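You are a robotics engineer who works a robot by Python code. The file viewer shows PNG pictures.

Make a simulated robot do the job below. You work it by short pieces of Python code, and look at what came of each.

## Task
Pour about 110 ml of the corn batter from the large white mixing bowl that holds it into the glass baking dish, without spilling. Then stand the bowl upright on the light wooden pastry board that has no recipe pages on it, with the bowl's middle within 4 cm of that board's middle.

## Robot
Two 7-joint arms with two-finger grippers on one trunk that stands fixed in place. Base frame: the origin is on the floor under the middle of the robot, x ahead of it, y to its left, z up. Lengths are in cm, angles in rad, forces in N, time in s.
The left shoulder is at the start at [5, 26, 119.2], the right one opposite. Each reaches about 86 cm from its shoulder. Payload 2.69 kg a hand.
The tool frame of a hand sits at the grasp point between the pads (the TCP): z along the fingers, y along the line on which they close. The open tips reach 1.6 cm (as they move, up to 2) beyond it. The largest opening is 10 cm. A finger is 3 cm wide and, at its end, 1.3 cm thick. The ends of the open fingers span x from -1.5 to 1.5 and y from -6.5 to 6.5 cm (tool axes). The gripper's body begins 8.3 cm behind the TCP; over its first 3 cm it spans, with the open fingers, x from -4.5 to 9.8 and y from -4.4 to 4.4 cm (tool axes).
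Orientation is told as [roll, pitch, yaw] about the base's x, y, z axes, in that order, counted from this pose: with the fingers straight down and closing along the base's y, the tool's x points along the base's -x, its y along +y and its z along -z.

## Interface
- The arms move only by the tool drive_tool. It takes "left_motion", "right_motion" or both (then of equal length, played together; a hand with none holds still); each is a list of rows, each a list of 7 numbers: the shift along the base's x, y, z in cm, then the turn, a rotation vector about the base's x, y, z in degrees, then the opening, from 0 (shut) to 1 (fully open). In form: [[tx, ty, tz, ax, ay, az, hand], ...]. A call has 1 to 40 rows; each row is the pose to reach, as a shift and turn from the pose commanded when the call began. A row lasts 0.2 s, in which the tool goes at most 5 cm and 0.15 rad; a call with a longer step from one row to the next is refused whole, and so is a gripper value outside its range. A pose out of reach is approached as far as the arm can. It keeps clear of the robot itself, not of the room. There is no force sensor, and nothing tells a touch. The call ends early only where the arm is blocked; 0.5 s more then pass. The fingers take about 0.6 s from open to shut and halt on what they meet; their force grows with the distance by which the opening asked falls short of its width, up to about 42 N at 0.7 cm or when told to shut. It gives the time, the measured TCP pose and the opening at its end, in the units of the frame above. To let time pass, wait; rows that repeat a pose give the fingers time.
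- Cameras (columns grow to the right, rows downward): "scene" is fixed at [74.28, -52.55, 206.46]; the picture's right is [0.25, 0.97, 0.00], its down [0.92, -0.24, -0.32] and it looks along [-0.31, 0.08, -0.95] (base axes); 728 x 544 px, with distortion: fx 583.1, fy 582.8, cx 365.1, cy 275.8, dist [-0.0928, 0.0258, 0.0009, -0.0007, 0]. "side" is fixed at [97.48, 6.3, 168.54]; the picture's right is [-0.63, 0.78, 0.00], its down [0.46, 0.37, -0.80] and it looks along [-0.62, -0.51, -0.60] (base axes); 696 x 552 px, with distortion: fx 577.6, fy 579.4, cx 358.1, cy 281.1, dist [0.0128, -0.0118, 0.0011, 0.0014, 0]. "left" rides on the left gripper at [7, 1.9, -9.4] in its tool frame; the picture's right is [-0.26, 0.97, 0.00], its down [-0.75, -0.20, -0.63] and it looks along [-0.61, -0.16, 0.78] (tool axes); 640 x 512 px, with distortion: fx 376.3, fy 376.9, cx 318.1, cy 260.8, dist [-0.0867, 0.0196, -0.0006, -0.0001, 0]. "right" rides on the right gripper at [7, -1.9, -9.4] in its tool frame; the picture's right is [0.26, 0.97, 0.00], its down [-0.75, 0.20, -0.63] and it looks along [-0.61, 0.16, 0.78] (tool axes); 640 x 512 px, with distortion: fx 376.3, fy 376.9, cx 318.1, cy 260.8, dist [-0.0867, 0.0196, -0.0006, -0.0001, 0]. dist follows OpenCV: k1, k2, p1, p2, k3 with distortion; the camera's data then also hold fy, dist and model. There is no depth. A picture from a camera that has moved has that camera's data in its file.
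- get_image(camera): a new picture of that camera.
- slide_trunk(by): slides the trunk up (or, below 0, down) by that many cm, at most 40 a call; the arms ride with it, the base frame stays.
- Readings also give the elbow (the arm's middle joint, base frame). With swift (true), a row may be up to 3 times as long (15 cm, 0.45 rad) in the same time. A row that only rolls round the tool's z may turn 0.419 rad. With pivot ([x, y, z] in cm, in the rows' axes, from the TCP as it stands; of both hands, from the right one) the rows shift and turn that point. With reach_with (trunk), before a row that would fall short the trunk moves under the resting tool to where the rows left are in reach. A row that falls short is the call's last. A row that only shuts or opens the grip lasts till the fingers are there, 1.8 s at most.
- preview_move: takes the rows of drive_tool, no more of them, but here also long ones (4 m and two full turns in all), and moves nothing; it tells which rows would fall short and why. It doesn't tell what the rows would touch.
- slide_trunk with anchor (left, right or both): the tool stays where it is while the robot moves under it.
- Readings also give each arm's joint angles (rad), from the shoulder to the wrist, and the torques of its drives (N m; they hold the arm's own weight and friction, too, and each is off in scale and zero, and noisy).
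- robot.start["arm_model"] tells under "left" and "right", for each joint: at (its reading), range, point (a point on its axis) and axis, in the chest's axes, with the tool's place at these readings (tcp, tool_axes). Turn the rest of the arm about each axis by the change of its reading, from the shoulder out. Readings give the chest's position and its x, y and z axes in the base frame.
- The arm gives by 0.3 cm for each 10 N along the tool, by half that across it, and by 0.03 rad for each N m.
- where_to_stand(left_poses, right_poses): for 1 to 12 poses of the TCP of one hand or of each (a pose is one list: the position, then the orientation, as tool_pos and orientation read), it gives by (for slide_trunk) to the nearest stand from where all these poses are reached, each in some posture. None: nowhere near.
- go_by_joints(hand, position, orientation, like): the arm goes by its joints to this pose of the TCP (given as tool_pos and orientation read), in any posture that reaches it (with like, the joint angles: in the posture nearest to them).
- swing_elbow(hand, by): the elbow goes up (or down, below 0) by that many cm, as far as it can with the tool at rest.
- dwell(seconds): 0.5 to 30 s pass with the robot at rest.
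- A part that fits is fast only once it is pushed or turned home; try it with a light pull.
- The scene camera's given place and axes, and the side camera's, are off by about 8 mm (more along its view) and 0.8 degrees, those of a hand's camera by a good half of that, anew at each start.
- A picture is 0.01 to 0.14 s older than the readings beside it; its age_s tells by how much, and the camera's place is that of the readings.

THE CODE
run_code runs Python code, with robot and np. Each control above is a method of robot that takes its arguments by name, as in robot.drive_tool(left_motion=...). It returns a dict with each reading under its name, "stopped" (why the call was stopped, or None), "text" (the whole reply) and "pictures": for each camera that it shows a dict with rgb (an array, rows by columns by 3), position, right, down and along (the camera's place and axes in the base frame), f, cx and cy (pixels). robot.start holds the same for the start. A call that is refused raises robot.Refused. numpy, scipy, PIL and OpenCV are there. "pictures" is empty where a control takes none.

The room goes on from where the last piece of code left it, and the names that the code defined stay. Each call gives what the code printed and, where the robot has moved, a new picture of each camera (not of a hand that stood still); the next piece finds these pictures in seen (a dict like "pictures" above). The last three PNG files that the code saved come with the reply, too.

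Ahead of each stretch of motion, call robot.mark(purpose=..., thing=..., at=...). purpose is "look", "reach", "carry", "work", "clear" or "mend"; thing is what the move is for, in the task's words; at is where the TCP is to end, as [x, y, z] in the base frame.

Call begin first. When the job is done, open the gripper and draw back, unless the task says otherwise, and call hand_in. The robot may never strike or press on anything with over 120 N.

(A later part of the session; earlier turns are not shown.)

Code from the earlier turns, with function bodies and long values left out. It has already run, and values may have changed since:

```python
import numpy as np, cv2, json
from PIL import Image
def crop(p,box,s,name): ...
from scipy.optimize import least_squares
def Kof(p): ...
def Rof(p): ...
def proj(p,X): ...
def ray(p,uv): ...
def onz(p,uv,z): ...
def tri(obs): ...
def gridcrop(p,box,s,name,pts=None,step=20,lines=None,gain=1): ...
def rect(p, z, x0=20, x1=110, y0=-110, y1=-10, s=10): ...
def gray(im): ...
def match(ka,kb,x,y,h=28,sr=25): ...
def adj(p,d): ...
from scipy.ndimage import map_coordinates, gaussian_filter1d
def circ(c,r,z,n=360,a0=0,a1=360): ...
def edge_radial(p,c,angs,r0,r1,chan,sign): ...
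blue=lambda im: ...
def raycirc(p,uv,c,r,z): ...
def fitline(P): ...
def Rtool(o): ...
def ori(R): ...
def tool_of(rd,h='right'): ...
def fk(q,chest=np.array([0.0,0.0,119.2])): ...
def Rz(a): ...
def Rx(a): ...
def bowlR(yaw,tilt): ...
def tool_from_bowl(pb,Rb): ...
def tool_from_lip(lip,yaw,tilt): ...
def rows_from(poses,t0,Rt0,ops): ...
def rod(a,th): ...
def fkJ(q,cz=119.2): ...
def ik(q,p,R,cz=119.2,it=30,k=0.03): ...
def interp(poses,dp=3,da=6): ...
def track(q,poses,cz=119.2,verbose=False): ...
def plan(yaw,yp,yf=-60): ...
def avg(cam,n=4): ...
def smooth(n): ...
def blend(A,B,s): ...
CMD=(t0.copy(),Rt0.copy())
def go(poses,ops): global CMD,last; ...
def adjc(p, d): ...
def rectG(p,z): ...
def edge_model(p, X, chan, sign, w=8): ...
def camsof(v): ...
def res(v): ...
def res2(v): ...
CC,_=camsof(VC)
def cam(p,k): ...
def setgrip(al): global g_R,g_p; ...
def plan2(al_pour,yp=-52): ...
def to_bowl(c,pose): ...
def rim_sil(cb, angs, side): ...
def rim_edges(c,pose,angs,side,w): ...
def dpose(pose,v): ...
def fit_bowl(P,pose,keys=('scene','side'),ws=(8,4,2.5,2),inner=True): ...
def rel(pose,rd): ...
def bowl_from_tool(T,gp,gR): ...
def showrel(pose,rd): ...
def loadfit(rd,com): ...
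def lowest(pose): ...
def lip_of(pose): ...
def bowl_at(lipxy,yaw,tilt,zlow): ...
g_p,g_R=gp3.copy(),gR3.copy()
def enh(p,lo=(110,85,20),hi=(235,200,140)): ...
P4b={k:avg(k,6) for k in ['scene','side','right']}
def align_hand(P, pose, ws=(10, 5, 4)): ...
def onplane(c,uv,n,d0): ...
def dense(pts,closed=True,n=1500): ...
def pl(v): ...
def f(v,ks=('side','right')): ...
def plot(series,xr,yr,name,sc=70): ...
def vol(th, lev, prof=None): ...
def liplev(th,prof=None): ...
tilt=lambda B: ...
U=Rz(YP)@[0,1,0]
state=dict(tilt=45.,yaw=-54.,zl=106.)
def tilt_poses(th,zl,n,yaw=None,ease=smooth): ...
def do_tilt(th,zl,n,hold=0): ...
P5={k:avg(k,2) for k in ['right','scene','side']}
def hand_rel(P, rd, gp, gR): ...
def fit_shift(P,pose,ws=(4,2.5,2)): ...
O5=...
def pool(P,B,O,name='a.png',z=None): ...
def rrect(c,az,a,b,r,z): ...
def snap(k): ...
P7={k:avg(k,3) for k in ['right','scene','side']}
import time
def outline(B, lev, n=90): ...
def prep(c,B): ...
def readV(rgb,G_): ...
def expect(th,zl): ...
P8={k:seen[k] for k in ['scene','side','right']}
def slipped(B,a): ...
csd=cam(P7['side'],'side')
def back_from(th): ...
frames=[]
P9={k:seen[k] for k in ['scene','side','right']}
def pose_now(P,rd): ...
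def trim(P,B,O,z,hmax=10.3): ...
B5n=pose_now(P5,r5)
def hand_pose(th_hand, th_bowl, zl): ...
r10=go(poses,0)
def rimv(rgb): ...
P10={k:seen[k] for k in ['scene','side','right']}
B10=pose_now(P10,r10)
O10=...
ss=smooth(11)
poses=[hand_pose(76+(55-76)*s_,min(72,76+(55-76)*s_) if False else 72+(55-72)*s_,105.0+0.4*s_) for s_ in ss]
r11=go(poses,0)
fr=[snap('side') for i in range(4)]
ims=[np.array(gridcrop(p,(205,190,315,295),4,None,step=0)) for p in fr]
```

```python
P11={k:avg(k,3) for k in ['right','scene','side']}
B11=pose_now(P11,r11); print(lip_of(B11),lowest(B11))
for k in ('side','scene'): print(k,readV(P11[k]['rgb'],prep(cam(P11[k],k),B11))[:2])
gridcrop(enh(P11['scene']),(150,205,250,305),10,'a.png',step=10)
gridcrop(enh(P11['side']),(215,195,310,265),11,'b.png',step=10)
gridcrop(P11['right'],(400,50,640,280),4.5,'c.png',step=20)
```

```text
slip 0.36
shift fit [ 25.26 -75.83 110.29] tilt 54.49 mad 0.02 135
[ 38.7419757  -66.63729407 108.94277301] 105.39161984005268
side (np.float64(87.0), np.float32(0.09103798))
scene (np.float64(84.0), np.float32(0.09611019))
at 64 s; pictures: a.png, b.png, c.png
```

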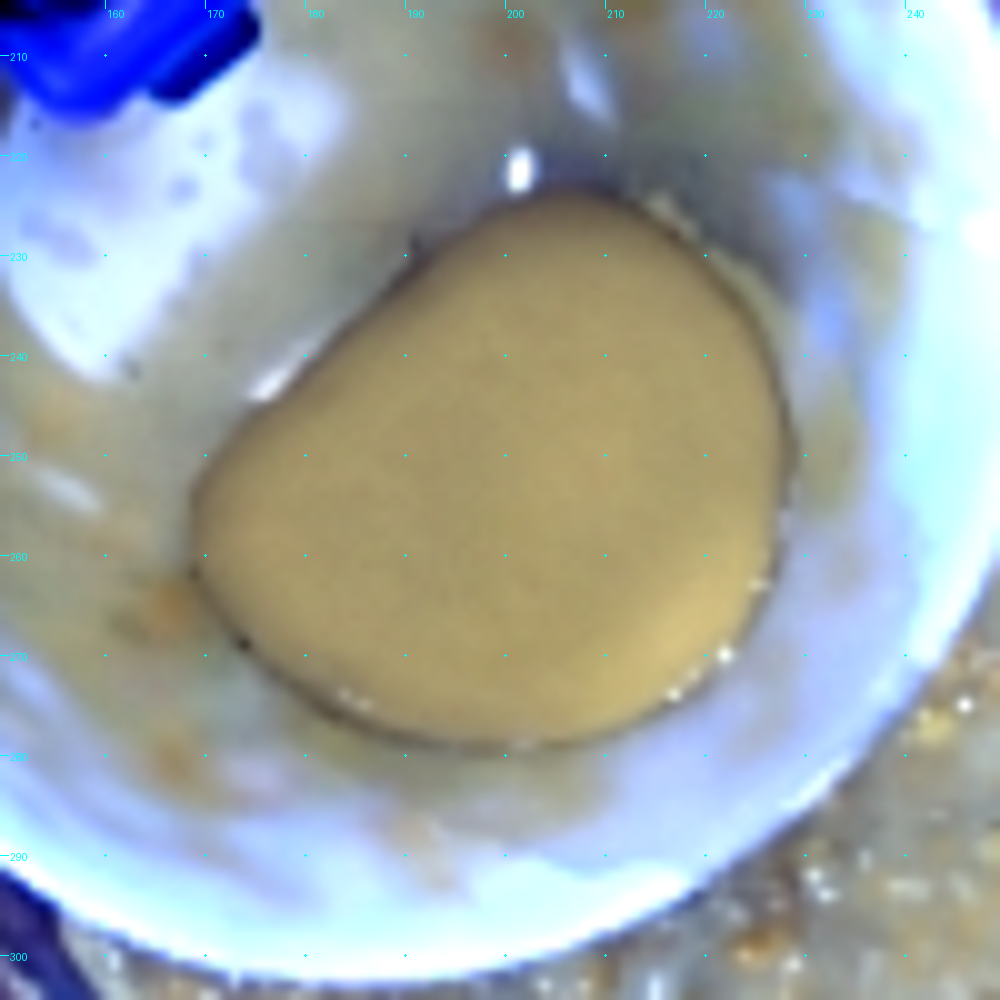

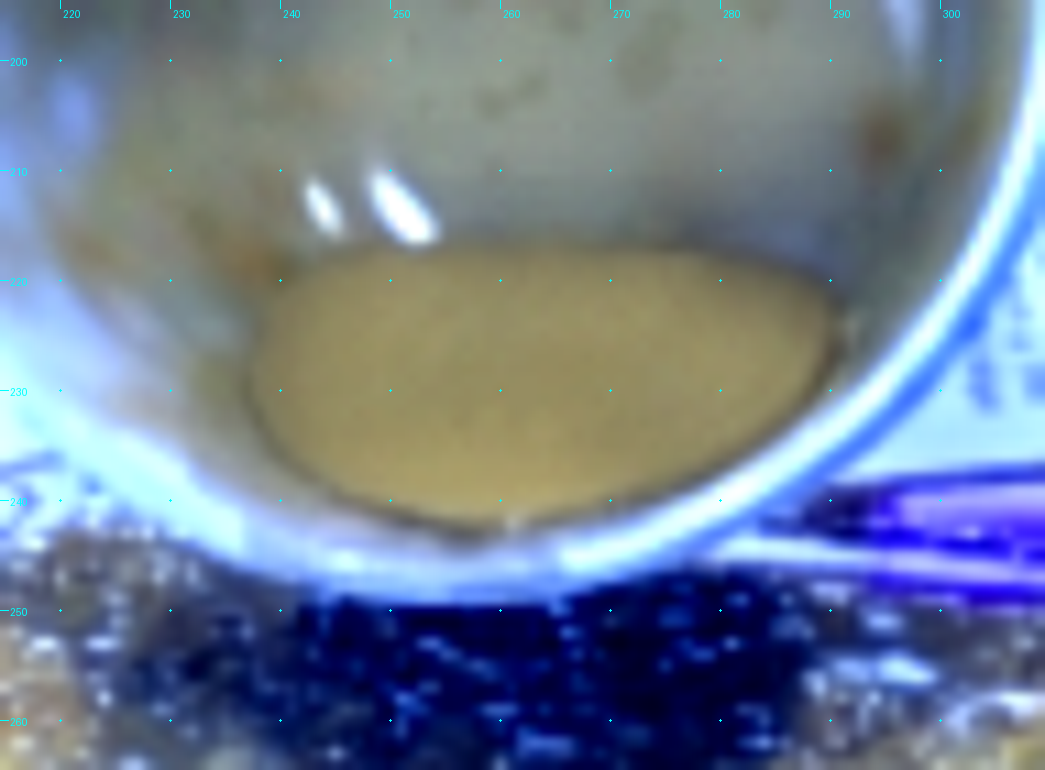

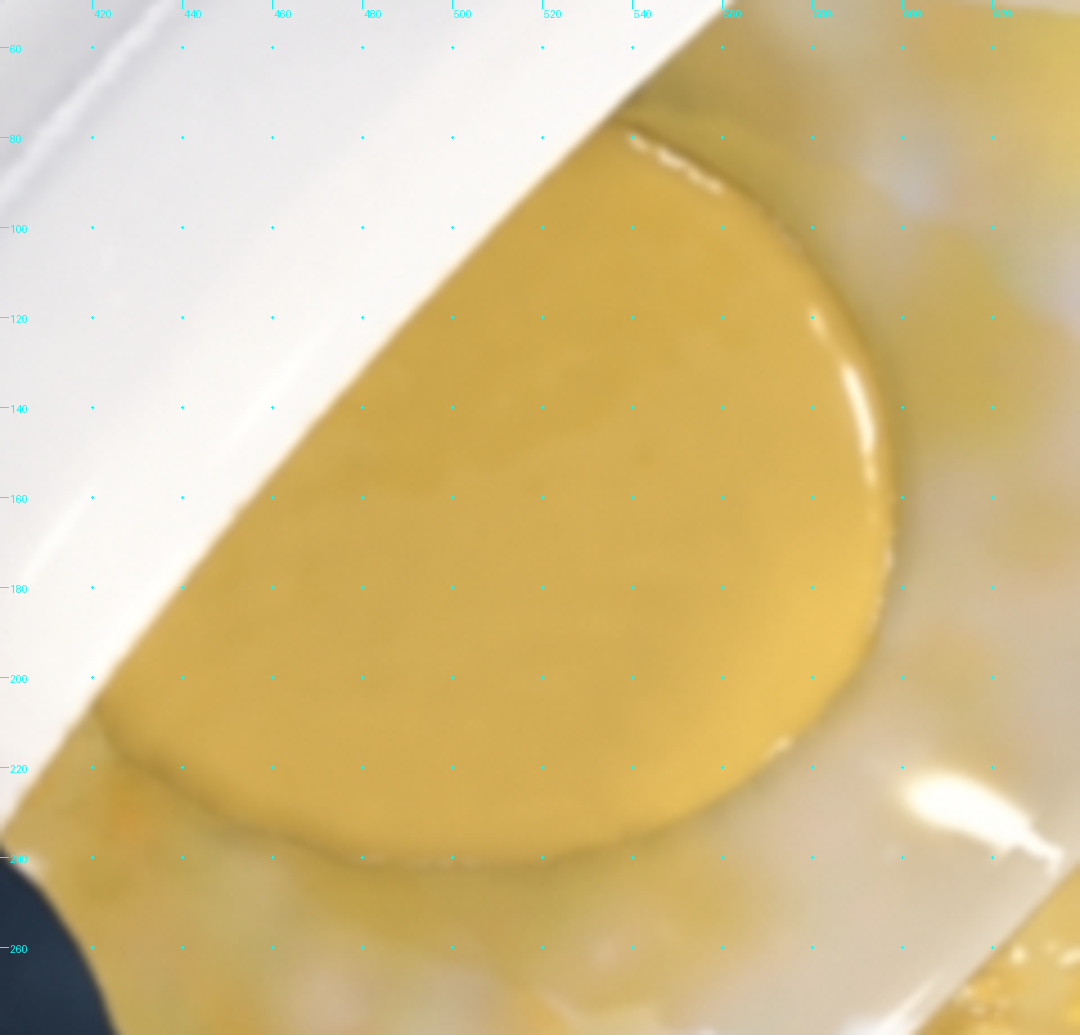

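```python
O11={'scene':np.array([(168.5,258),(169.5,252),(174,246.5),(180,240.5),(187,234),(194,228),(200,224.7),(206,223.3),(212,224.7),(218,228.3),(223,233.5),(226.7,240),(228.5,248),(228,256),(226.3,264),(222.3,271),(217,275.3),(210,278),(201,279.2),(192,278.7),(184,276.3),(177,272),(172,266.5)]),
'side':np.array([(237,229),(238,223),(242,218.7),(250,216.6),(260,216.3),(270,216.5),(280,217.3),(287,219.7),(290.7,224),(289.5,229),(285,234.5),(278,238.7),(268,241.8),(258,243.3),(248,241),(241,236.5)]),
'right':np.array([(536,76),(550,82.5),(565,92),(578,106),(588,120),(595,136),(598,155),(598,175),(594,191),(586,204),(574,217),(560,227.5),(545,235),(525,240.5),(505,242.3),(485,241.5),(465,236),(448,229),(432,220),(421,208)])}
pool(P5,B5n,O5,None); pool(P11,B11,O11,'a.png',z=107.7)
gridcrop(P11['scene'],(100,170,340,390),5,'b.png',step=0)
gridcrop(P11['side'],(150,215,370,345),5.5,'c.png',step=0)
```

```text
hand corr [-0.03  0.03 -0.04 -0.1  -0.33 -1.08] 0.16 58
scene level [108.45] V 167.0 rms 0.04
side level [108.49] V 172.5 rms 0.1
right level [108.42] V 163.6 rms 0.07
all level 108.46 V 168.3 above lip -0.36
sloped 108.42 [ 0.4 -0.2] V 163.0
area 126.6 len 12.25 wid 12.72
hand corr [-0.08 -0.05 -0.02 -0.08 -0.29 -1.21] 0.24 57
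scene level [107.91] V 82.6 rms 0.06
side level [107.91] V 82.8 rms 0.1
right level [107.91] V 82.4 rms 0.07
all level 107.91 V 82.6 above lip -1.19
sloped 107.94 [-0.4  0.2] V 85.3
area 88.1 len 10.11 wid 10.86
at 64 s; pictures: a.png, b.png, c.png
```

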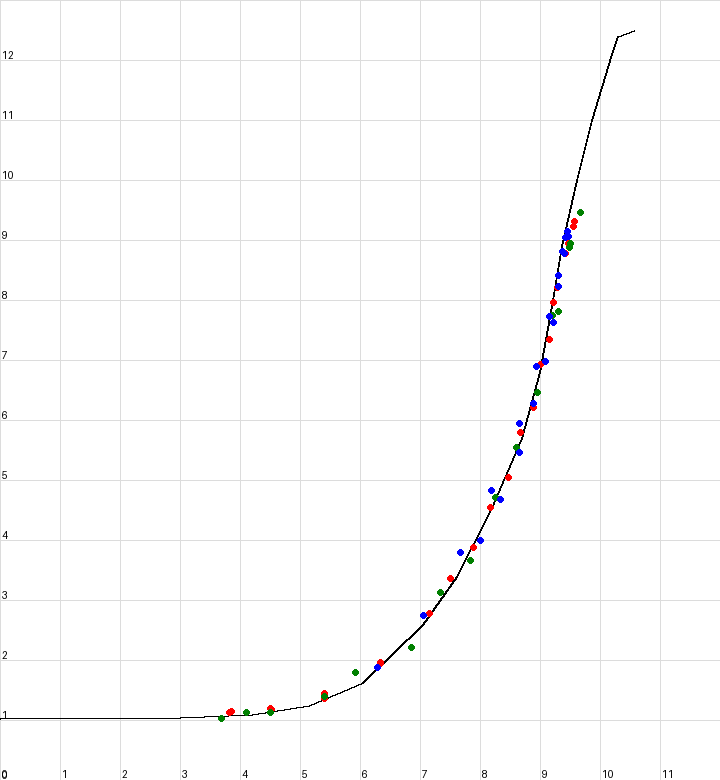

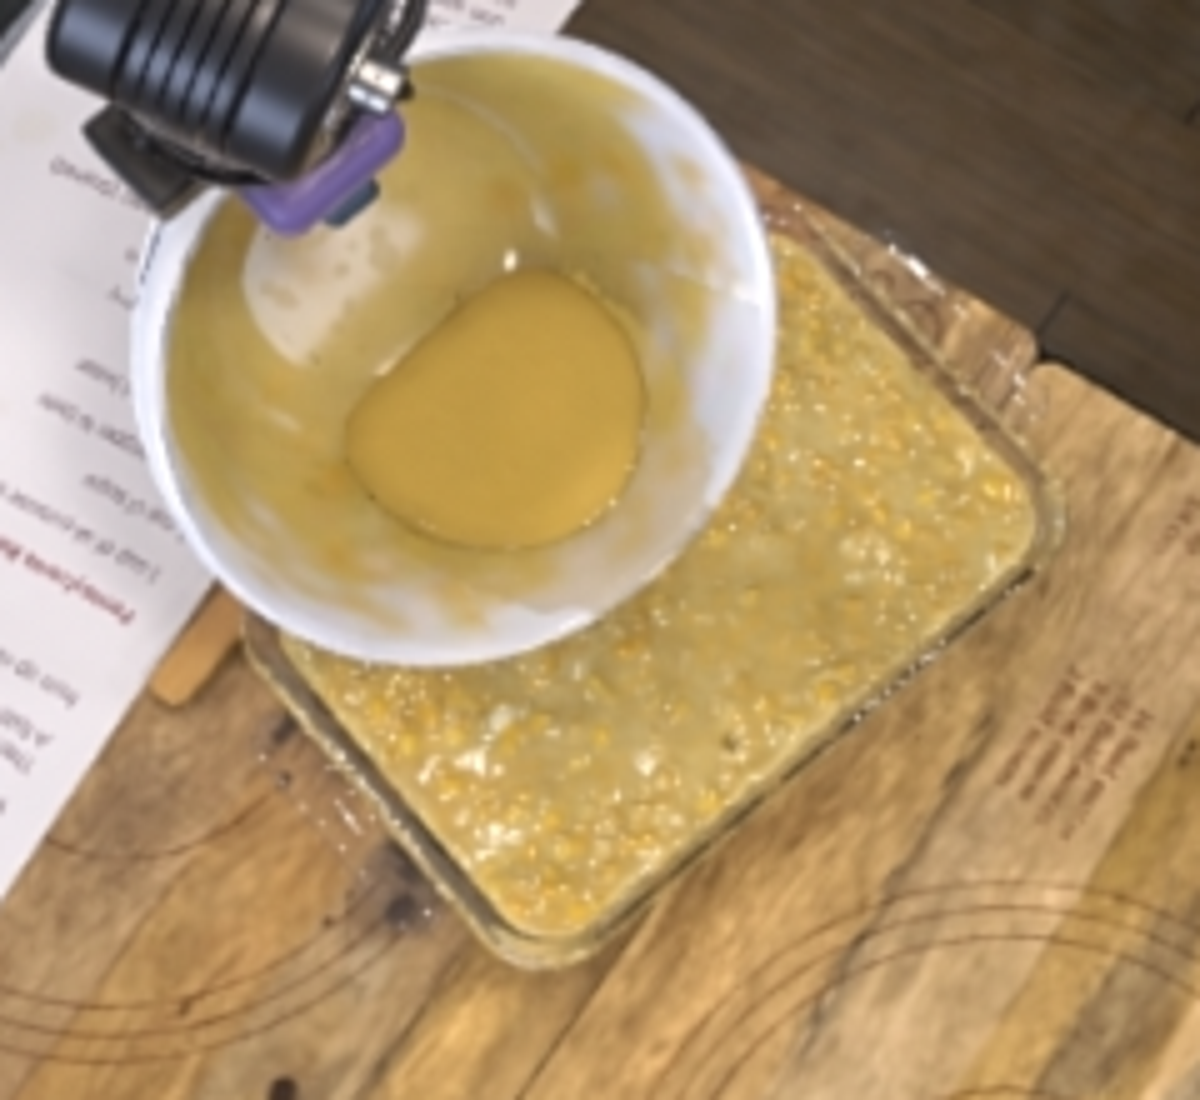

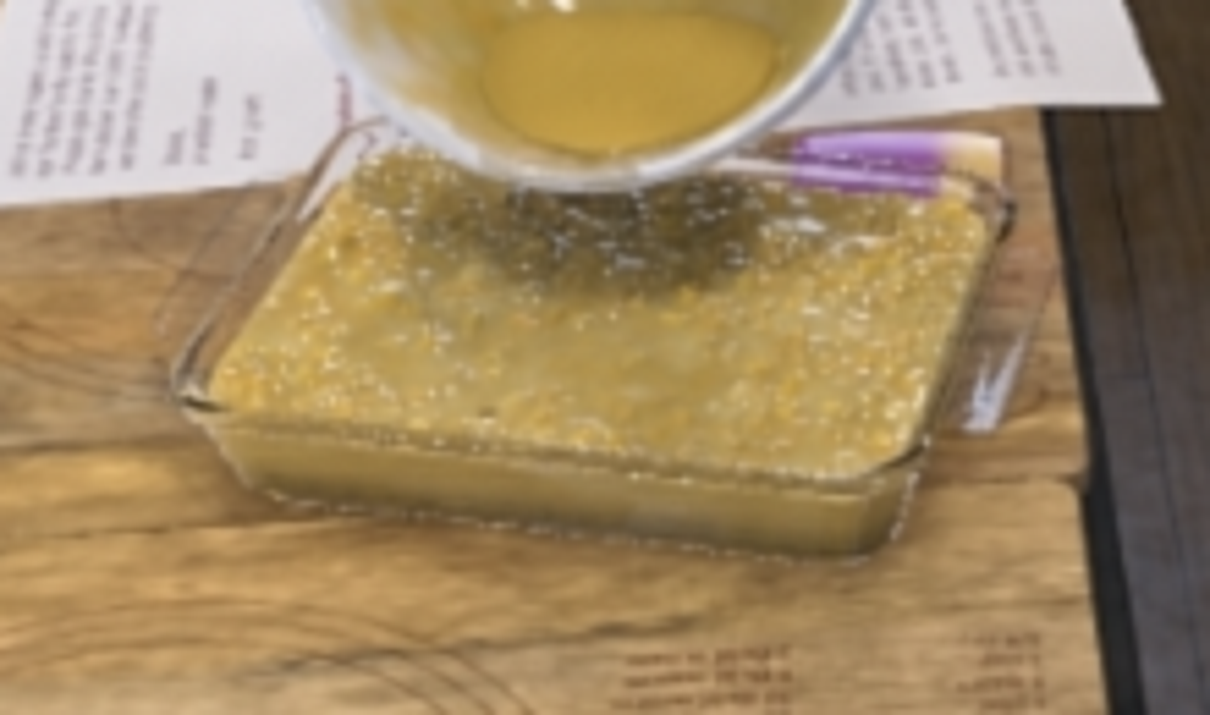

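```python
def shift(a,b,box,ch=None):
    f=lambda im:(lambda g:cv2.GaussianBlur(g,(0,0),0.7)-cv2.GaussianBlur(g,(0,0),4))(im.astype(np.float32).mean(2) if ch is None else im[...,ch].astype(np.float32))
    A=f(a);Bq=f(b); yy,xx=np.mgrid[box[1]:box[3],box[0]:box[2]]; T=A[yy,xx]
    def r(v): I=map_coordinates(Bq,[yy+v[1],xx+v[0]],order=3); return ((I-I.mean())/I.std()-(T-T.mean())/T.std()).ravel()
    s=least_squares(r,[0.01,0.01],loss='soft_l1',diff_step=None); return s.x.round(2),round(1-np.mean(s.fun**2)/2,2)
A11=avg('side',10); S11=avg('scene',10)
for nm,P in [('P4',P4b),('P5',P5),('P7',P7)]:
    for box in [(200,272,240,288),(240,276,280,291),(280,272,316,294),(296,256,322,272),(205,256,222,272),(100,280,160,310),(200,330,300,370)]:
        print(nm,box,shift(P[ 'side']['rgb'],A11['rgb'],box),shift(P['side']['rgb'],A11['rgb'],box,0))
for box in [(185,312,235,345),(235,295,265,322),(262,255,295,290),(100,370,160,400)]:
    print('scene',box,shift(P7['scene']['rgb'],S11['rgb'],box))
X=np.array([41,-64,101.8]); print(proj(csd,X+[0,0,1])-proj(csd,X),proj(CC['scene'],X+[0,0,1])-proj(CC['scene'],X))
a=gridcrop(P7['side'],(175,230,340,325),7,None,step=10); b=gridcrop(A11,(175,230,340,325),7,None,step=10)
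Image.fromarray(np.vstack([np.array(a),np.array(b)])).save('a.png')
```

```text
P4 (200, 272, 240, 288) (array([-0.67, -0.76]), np.float32(0.83)) (array([-0.57, -0.73]), np.float32(0.81))
P4 (240, 276, 280, 291) (array([-0.17, -0.78]), np.float32(0.84)) (array([-0.19, -0.72]), np.float32(0.79))
P4 (280, 272, 316, 294) (array([ 0.27, -0.84]), np.float32(0.88)) (array([ 0.27, -0.77]), np.float32(0.89))
P4 (296, 256, 322, 272) (array([ 0.25, -0.95]), np.float32(0.77)) (array([ 0.27, -0.95]), np.float32(0.69))
P4 (205, 256, 222, 272) (array([-0.45, -1.15]), np.float32(0.8)) (array([-0.58, -1.17]), np.float32(0.8))
P4 (100, 280, 160, 310) (array([-0., -0.]), np.float32(1.0)) (array([-0., -0.]), np.float32(1.0))
P4 (200, 330, 300, 370) (array([0., 0.]), np.float32(1.0)) (array([0.01, 0.  ]), np.float32(1.0))
P5 (200, 272, 240, 288) (array([-0.64, -0.84]), np.float32(0.83)) (array([-0.57, -0.82]), np.float32(0.81))
P5 (240, 276, 280, 291) (array([-0.18, -0.75]), np.float32(0.89)) (array([-0.21, -0.71]), np.float32(0.84))
P5 (280, 272, 316, 294) (array([ 0.31, -0.8 ]), np.float32(0.89)) (array([ 0.31, -0.75]), np.float32(0.9))
P5 (296, 256, 322, 272) (array([ 0.32, -0.98]), np.float32(0.78)) (array([ 0.33, -0.96]), np.float32(0.72))
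P5 (205, 256, 222, 272) (array([-0.44, -1.09]), np.float32(0.79)) (array([-0.57, -1.08]), np.float32(0.79))
P5 (100, 280, 160, 310) (array([ 0., -0.]), np.float32(1.0)) (array([0.01, 0.  ]), np.float32(1.0))
P5 (200, 330, 300, 370) (array([-0.,  0.]), np.float32(1.0)) (array([0., 0.]), np.float32(1.0))
P7 (200, 272, 240, 288) (array([-0.64, -0.76]), np.float32(0.85)) (array([-0.56, -0.74]), np.float32(0.84))
P7 (240, 276, 280, 291) (array([-0.19, -0.85]), np.float32(0.9)) (array([-0.13, -0.89]), np.float32(0.87))
P7 (280, 272, 316, 294) (array([ 0.29, -0.88]), np.float32(0.9)) (array([ 0.28, -0.85]), np.float32(0.91))
P7 (296, 256, 322, 272) (array([ 0.23, -0.99]), np.float32(0.81)) (array([ 0.21, -1.04]), np.float32(0.78))
P7 (205, 256, 222, 272) (array([-0.41, -1.03]), np.float32(0.77)) (array([-0.47, -1.07]), np.float32(0.77))
P7 (100, 280, 160, 310) (array([-0.,  0.]), np.float32(1.0)) (array([-0.,  0.]), np.float32(1.0))
P7 (200, 330, 300, 370) (array([-0., -0.]), np.float32(1.0)) (array([-0., -0.]), np.float32(1.0))
scene (185, 312, 235, 345) (array([-0.46,  0.01]), np.float32(0.95))
scene (235, 295, 265, 322) (array([-0.09, -0.11]), np.float32(0.94))
scene (262, 255, 295, 290) (array([ 0.21, -0.38]), np.float32(0.81))
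scene (100, 370, 160, 400) (array([0., 0.]), np.float32(1.0))
[[-0.51135883 -4.20381911]] [[-0.85725692 -1.47836938]]
at 64 s; pictures: a.png
```

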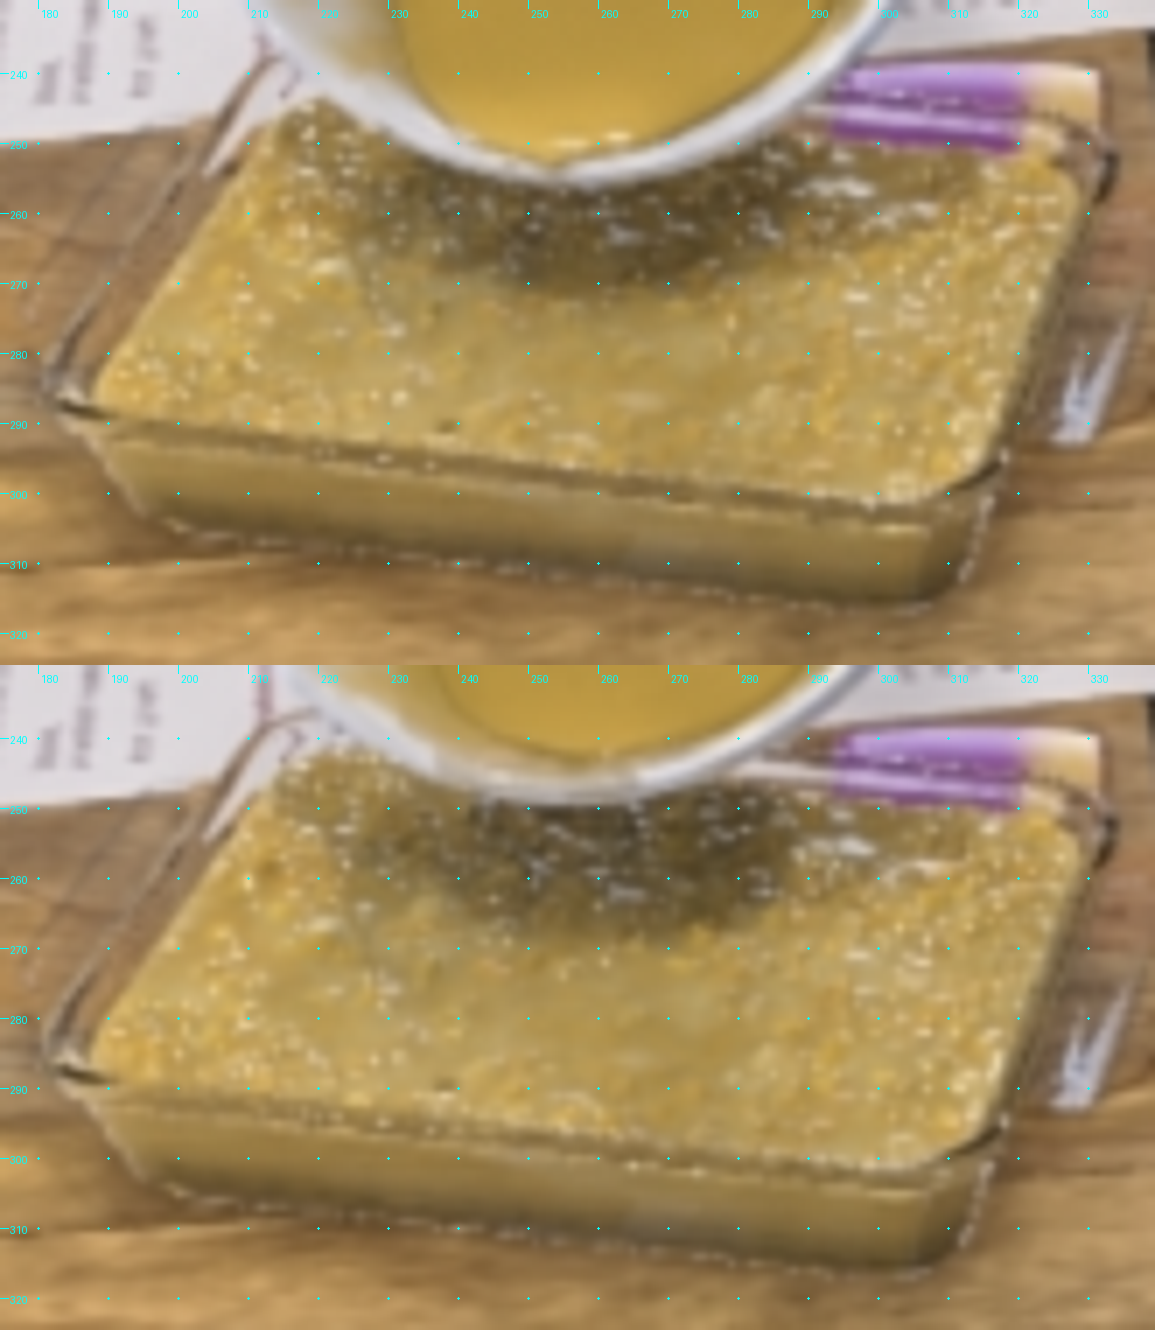

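```python
Ud=Rz(122)@[1,0,0]; Vd=Rz(32)@[1,0,0]
ob=np.array([(156,296),(157.5,290),(200,255.5),(244,218.5),(250,216.5),(257,218.5),(280,241),(304.5,266),(306,273),(304,280),(260,318),(217,355),(209,356.8),(201,354),(178,327),(157.5,302)])
Qd=onz(CC['scene'],ob,101.8); area=abs(np.sum(Qd[:,0]*np.roll(Qd[:,1],-1)-np.roll(Qd[:,0],-1)*Qd[:,1]))/2
Dc=((Qd@Ud).max()+(Qd@Ud).min())/2*Ud+((Qd@Vd).max()+(Qd@Vd).min())/2*Vd+[0,0,101.8]; print(area,np.ptp(Qd@Ud),np.ptp(Qd@Vd),Dc)
def rise(Pa,Pb,keys=('side','scene'),ch=None,amin=1.0,free=False):
    f=lambda im:(lambda g:cv2.GaussianBlur(g,(0,0),0.6)-cv2.GaussianBlur(g,(0,0),3))(im.astype(np.float32).mean(2) if ch is None else im[...,ch].astype(np.float32))
    a,b=np.meshgrid(np.arange(-11,11,.17),np.arange(amin,6.6,.17)); a=a.ravel();b=b.ravel(); m=~((np.abs(a)<8)&(b<3.3)); a=a[m];b=b[m]
    D=[]
    for k in keys:
        c=CC[k]; uv=proj(c,Dc+a[:,None]*Ud+b[:,None]*Vd); T=map_coordinates(f(Pa[k]['rgb']),[uv[:,1],uv[:,0]],order=3); D.append((c,T/T.std(),f(Pb[k]['rgb'])))
    def r(v):
        out=[]
        for c,T,Bq in D:
            uv=proj(c,Dc+[0,0,v[0]]+(a*(1+v[1]))[:,None]*Ud+(b*(1+(v[2] if free else v[1])))[:,None]*Vd); I=map_coordinates(Bq,[uv[:,1],uv[:,0]],order=3); out.append(I/I.std()-T)
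        return np.concatenate(out)
    s=least_squares(r,[.1,.005,.005],loss='soft_l1',x_scale=[1,.05,.05]); print(keys,'dz',s.x.round(4),'ml',round(s.x[0]*area*(1+s.x[1]),1),'corr',round(1-np.mean(s.fun**2)/2,2)); return s.x
Pn={'side':A11,'scene':S11}
for Pa in (P4b,P5,P7):
    rise(Pa,Pn); rise(Pa,Pn,free=True); rise(Pa,Pn,keys=('side',))
for P in (P8,P9,P10): rise(P7,P,free=True)
```

```text
429.14965715618337 25.210673060234043 18.10644534378051 [ 36.64365355 -67.92904186 101.8       ]
('side', 'scene') dz [0.2226 0.0075 0.005 ] ml 96.2 corr 0.8
('side', 'scene') dz [0.2276 0.0073 0.0088] ml 98.4 corr 0.8
('side',) dz [0.2323 0.0096 0.005 ] ml 100.7 corr 0.81
('side', 'scene') dz [0.2231 0.0076 0.005 ] ml 96.5 corr 0.8
('side', 'scene') dz [0.2277 0.0074 0.0088] ml 98.4 corr 0.8
('side',) dz [0.2332 0.0099 0.005 ] ml 101.1 corr 0.81
('side', 'scene') dz [0.2225 0.0071 0.005 ] ml 96.2 corr 0.82
('side', 'scene') dz [0.2248 0.007  0.0077] ml 97.1 corr 0.82
('side',) dz [0.2304 0.009  0.005 ] ml 99.8 corr 0.82
('side', 'scene') dz [0.1088 0.0027 0.0036] ml 46.8 corr 0.81
('side', 'scene') dz [0.2069 0.0048 0.0071] ml 89.2 corr 0.79
('side', 'scene') dz [0.2159 0.006  0.0077] ml 93.2 corr 0.79
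at 64 s; pictures: none, as the robot has not moved
```

```python
from scipy.ndimage import spline_filter
a_,b_=np.meshgrid(np.arange(-11,11,.2),np.arange(0.5,7.0,.25)); a_=a_.ravel();b_=b_.ravel(); m=~((np.abs(a_)<8)&(b_<3.8)); a_=a_[m];b_=b_[m]
def filt(rgb):
    g=rgb[240:320,180:340].astype(np.float32).mean(2); g=np.log(g+5); return spline_filter(cv2.GaussianBlur(g,(0,0),0.6)-cv2.GaussianBlur(g,(0,0),2.5))
DZ=np.arange(-0.30,0.121,0.015)
UVs=np.array([proj(CC['side'],Dc+[0,0,0.225+d]+(a_*(1+.033*(d+.225)))[:,None]*Ud+(b_*(1+.036*(d+.225)))[:,None]*Vd)-[180,240] for d in np.r_[0,DZ]])
samp=lambda F,uv:map_coordinates(F,[uv[...,1],uv[...,0]],order=3,prefilter=False)
Tm=samp(filt(A11['rgb']),UVs[0]); Tm=(Tm-Tm.mean())/Tm.std()
def dishV(rgb,lo=0):
    I=samp(filt(rgb),UVs[1+lo:]); I=(I-I.mean(1,keepdims=True))/I.std(1,keepdims=True); sc=(I*Tm).mean(1); i=int(np.clip(sc.argmax(),2,len(sc)-3))
    pf=np.polyfit(DZ[lo:][i-2:i+3],sc[i-2:i+3],2); return float(98+433*(-pf[1]/2/pf[0]))
t_=time.time(); print([round(dishV(p['rgb'])) for p in [P5['side'],P7['side'],P8['side']]+frames+[P9['side'],P10['side']]+fr+[snap('side') for i in range(3)]],time.time()-t_)
ss=smooth(14)
top=[hand_pose(55+(80-55)*s_,55+(72.5-55)*min(1,s_*1.25-0.25*s_**3),105.4-0.4*s_) for s_ in ss]
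print(robot.preview_move(right_motion=rows_from(top,*CMD,0))['text'])
for s_,p in list(zip(ss,top))[1::2]:
    h=55+25*s_; act=h if h<66.5 else 66.5+(h-66.5)*0.42
    b=slipped(bowl_from_tool(p,g_p,g_R),h-act); print(round(h,1),round(act,1),lip_of(b).round(1),round((lip_of(b)-Dc)@U,1),lowest(b).round(1))
```

```text
[-3, -3, 54, 70, 70, 68, 79, 79, 83, 84, 83, 89, 89, 89, 89, 92, 91, 92, 96, 101, 101, 101, 101, 98, 98, 98] 3.521054983139038
every row is in reach
56.4 56.4 [ 38.5 -66.7 108.6] 2.2 105.4
60.0 60.0 [ 38.4 -66.8 107.9] 2.1 105.3
64.8 64.8 [ 38.2 -66.9 107.1] 1.8 105.1
70.2 68.0 [ 38.3 -66.8 106.6] 2.0 105.1
75.0 70.1 [ 38.6 -66.6 106.3] 2.3 105.1
78.6 71.6 [ 38.6 -66.6 106.1] 2.4 105.0
80.0 72.2 [ 38.6 -66.6 106. ] 2.4 105.0
at 64 s; pictures: scene, side
```

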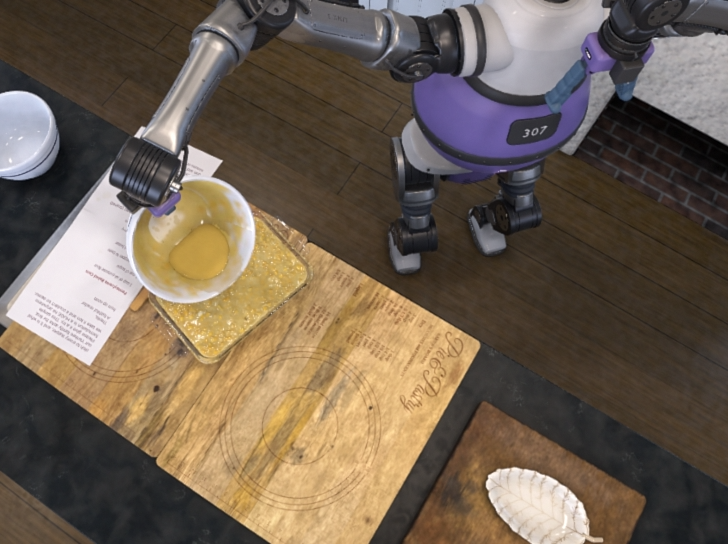

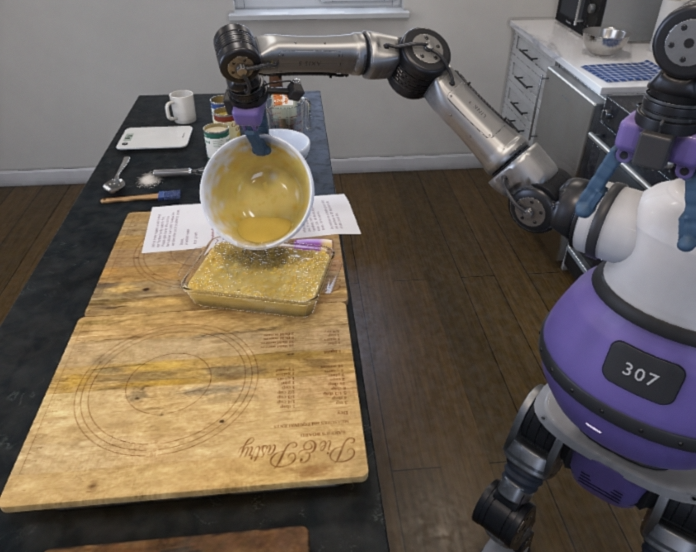

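```python
bk=[hand_pose(80+(50-80)*s_,50+(72.5-50)*min(1,(1-s_)*1.25-0.25*(1-s_)**3),105.0+0.8*s_) for s_ in smooth(12)]
robot.mark(purpose='work',thing='corn batter, from the large white mixing bowl into the glass baking dish',at=[float(a) for a in top[-1][0]])
r12=go(top,0)
fr12=[];vs=[];why='timeout'
for i in range(14):
    p=snap('side'); fr12.append(p); vs.append(round(dishV(p['rgb'],lo=16),1))
    if i>=1 and min(vs[-2:])>=108 or vs[-1]>=111: why='reached'; break
if why=='reached':
    r13=go(bk,0); state.update(tilt=50.,zl=105.8)
print(why,vs)
ims=[np.array(gridcrop(p,(205,200,315,305),3,None,step=0)) for p in fr12]
while len(ims)%4: ims.append(ims[0]*0)
Image.fromarray(np.vstack([np.hstack(ims[i:i+4]) for i in range(0,len(ims),4)])).save('a.png')
```

```text
time: 67.5
left_tool_pos: [30.37, -5.82, 133.94]
left_orientation: [0.002, 0.002, -0.001]
left_finger_gap: 10.02
left_joint angles: [2.342, -0.002, -1.328, 1.318, -0.833, 1.918, -1.588]
left_joint torques: [11.97, 5.27, 4.59, -4.51, 0.08, 0.14, -0.05]
left_elbow: [28.42, 24.04, 142.45]
right_tool_pos: [31.56, -72.06, 124.35]
right_orientation: [-0.872, 0.004, -1.009]
right_finger_gap: 0.63
right_joint angles: [-0.419, 2.393, -0.169, 1.077, -1.337, 1.897, -2.663]
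right_joint torques: [10.36, 20.51, 5.53, -6.34, -3.26, 1.47, -0.14]
right_elbow: [16.48, -48.82, 140.11]
right joints allow a turn about the tool's z of: [5.585, -0.349]
trunk travel left (down, up): [-25.0, 7.3]
chest position: [0.15, -0.19, 119.04]
chest axes: [[1.0, 0.0, -0.0008], [0.0, 1.0, 0.0018], [0.0008, -0.0018, 1.0]]
err [ 0.07  0.04 -0.01] [ 0.17 -0.08 -0.09]
timeout [97.4, 99.8, 100.1, 100.2, 100.4, 100.9, 100.0, 103.2, 103.4, 103.3, 102.1, 102.1, 103.9, 109.7]
at 76 s; pictures: scene, right, side, a.png
```

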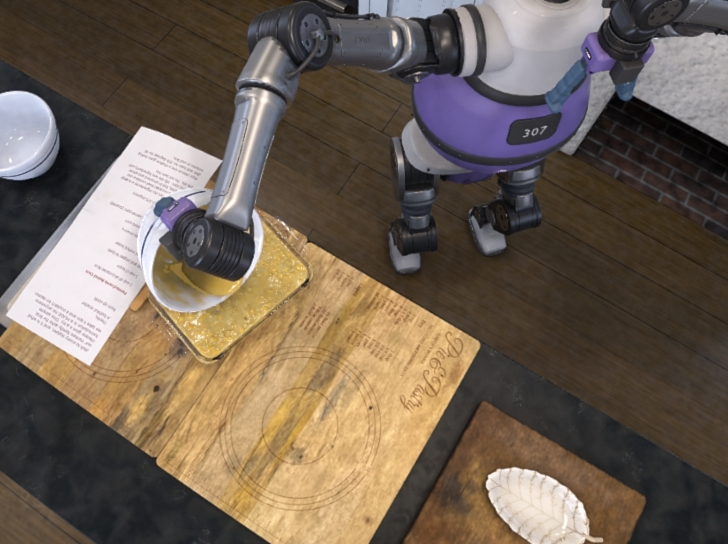

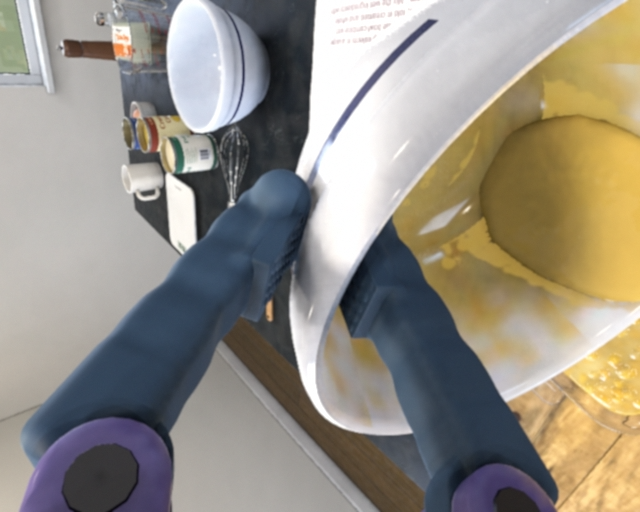

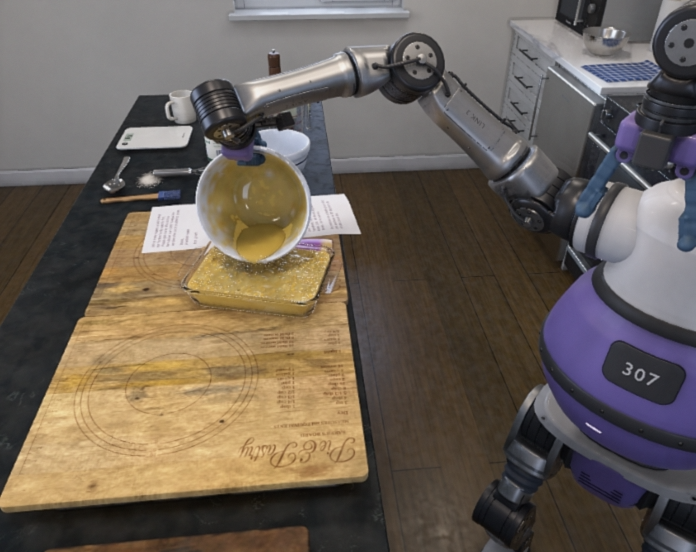

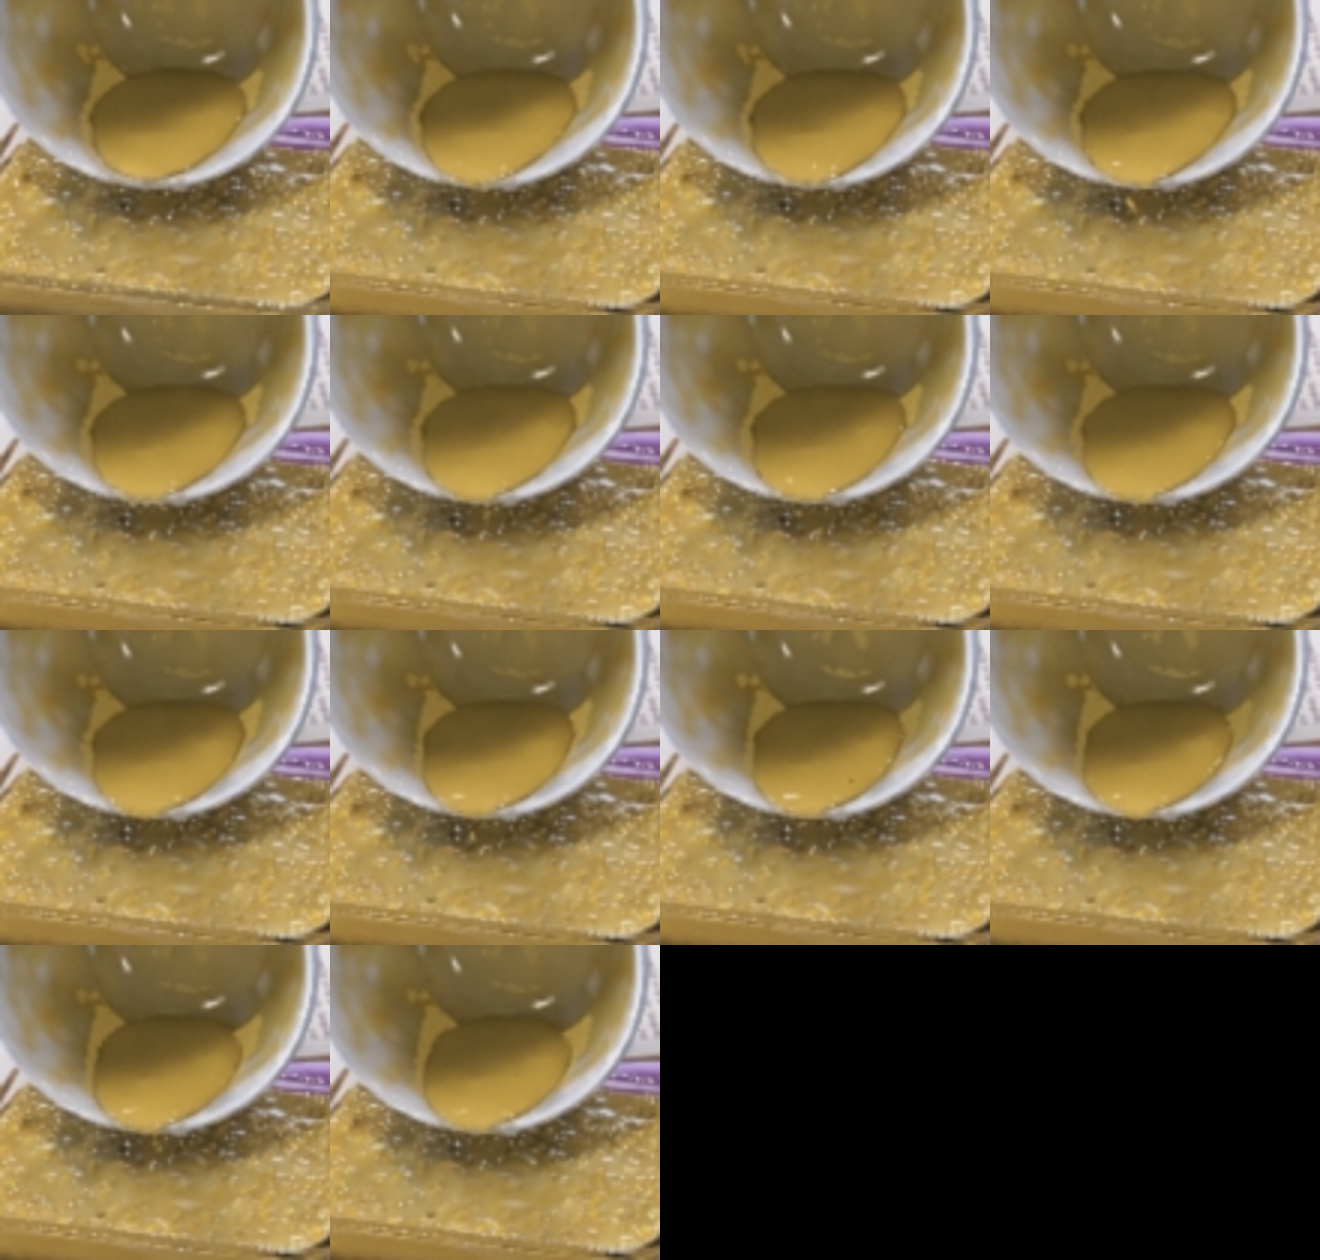

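```python
robot.mark(purpose='work',thing='corn batter, from the large white mixing bowl into the glass baking dish',at=[float(a) for a in bk[-1][0]])
r13=go(bk,0); state.update(tilt=50.,zl=105.8)
print('before tilt back',dishV(seen['side']['rgb']))
fr13=[snap('side') for i in range(5)]; print([round(dishV(p['rgb']),1) for p in fr13])
P13={k:avg(k,4) for k in ['right','scene','side']}
for Pa in (P4b,P5): rise(Pa,P13,free=True); rise(Pa,P13,keys=('side',))
B13=pose_now(P13,r13); showrel(B13,r13); print(lip_of(B13),lowest(B13))
gridcrop(enh(P13['scene']),(150,205,250,305),10,'a.png',step=10)
gridcrop(P13['side'],(205,185,320,275),9,'b.png',step=10)
gridcrop(P13['right'],(400,50,640,280),4.5,'c.png',step=20)
```

```text
time: 79.6
left_tool_pos: [30.35, -5.82, 133.95]
left_orientation: [0.002, 0.002, -0.001]
left_finger_gap: 10.02
left_joint angles: [2.342, -0.002, -1.328, 1.318, -0.833, 1.918, -1.588]
left_joint torques: [12.11, 4.73, 4.41, -4.36, 0.07, 0.13, -0.05]
left_elbow: [28.42, 24.04, 142.45]
right_tool_pos: [26.01, -75.63, 123.78]
right_orientation: [-0.357, 0.007, -1.003]
right_finger_gap: 0.67
right_joint angles: [0.021, 2.187, -0.257, 1.04, -1.264, 1.848, -2.786]
right_joint torques: [5.98, 25.68, 11.15, -5.08, -1.0, 0.44, -0.15]
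right_elbow: [6.66, -53.2, 137.61]
right joints allow a turn about the tool's z of: [5.934, -0.175]
trunk travel left (down, up): [-25.0, 7.3]
chest position: [0.13, -0.19, 119.04]
chest axes: [[1.0, 0.0, -0.0006], [0.0, 1.0, 0.0018], [0.0006, -0.0018, 1.0]]
err [-0.01  0.02 -0.15] [-0.24  0.25  0.1 ]
before tilt back 108.72456359733822
[109.0, 110.1, 109.8, 110.6, 110.3]
('side', 'scene') dz [0.254  0.009  0.0089] ml 110.0 corr 0.8
('side',) dz [0.2638 0.0113 0.005 ] ml 114.5 corr 0.79
('side', 'scene') dz [0.2527 0.0093 0.0087] ml 109.4 corr 0.79
('side',) dz [0.2641 0.0118 0.005 ] ml 114.7 corr 0.78
slip 0.01
shift fit [ 25.01 -75.9  110.04] tilt 50.26 mad 0.019 125
grip [ 0.49 -9.93  9.54] [29.8   1.68 -0.  ]
[ 38.52558225 -66.65599376 109.89583485] 105.52806335768322
at 81 s; pictures: scene, right, side, a.png, b.png, c.png
```

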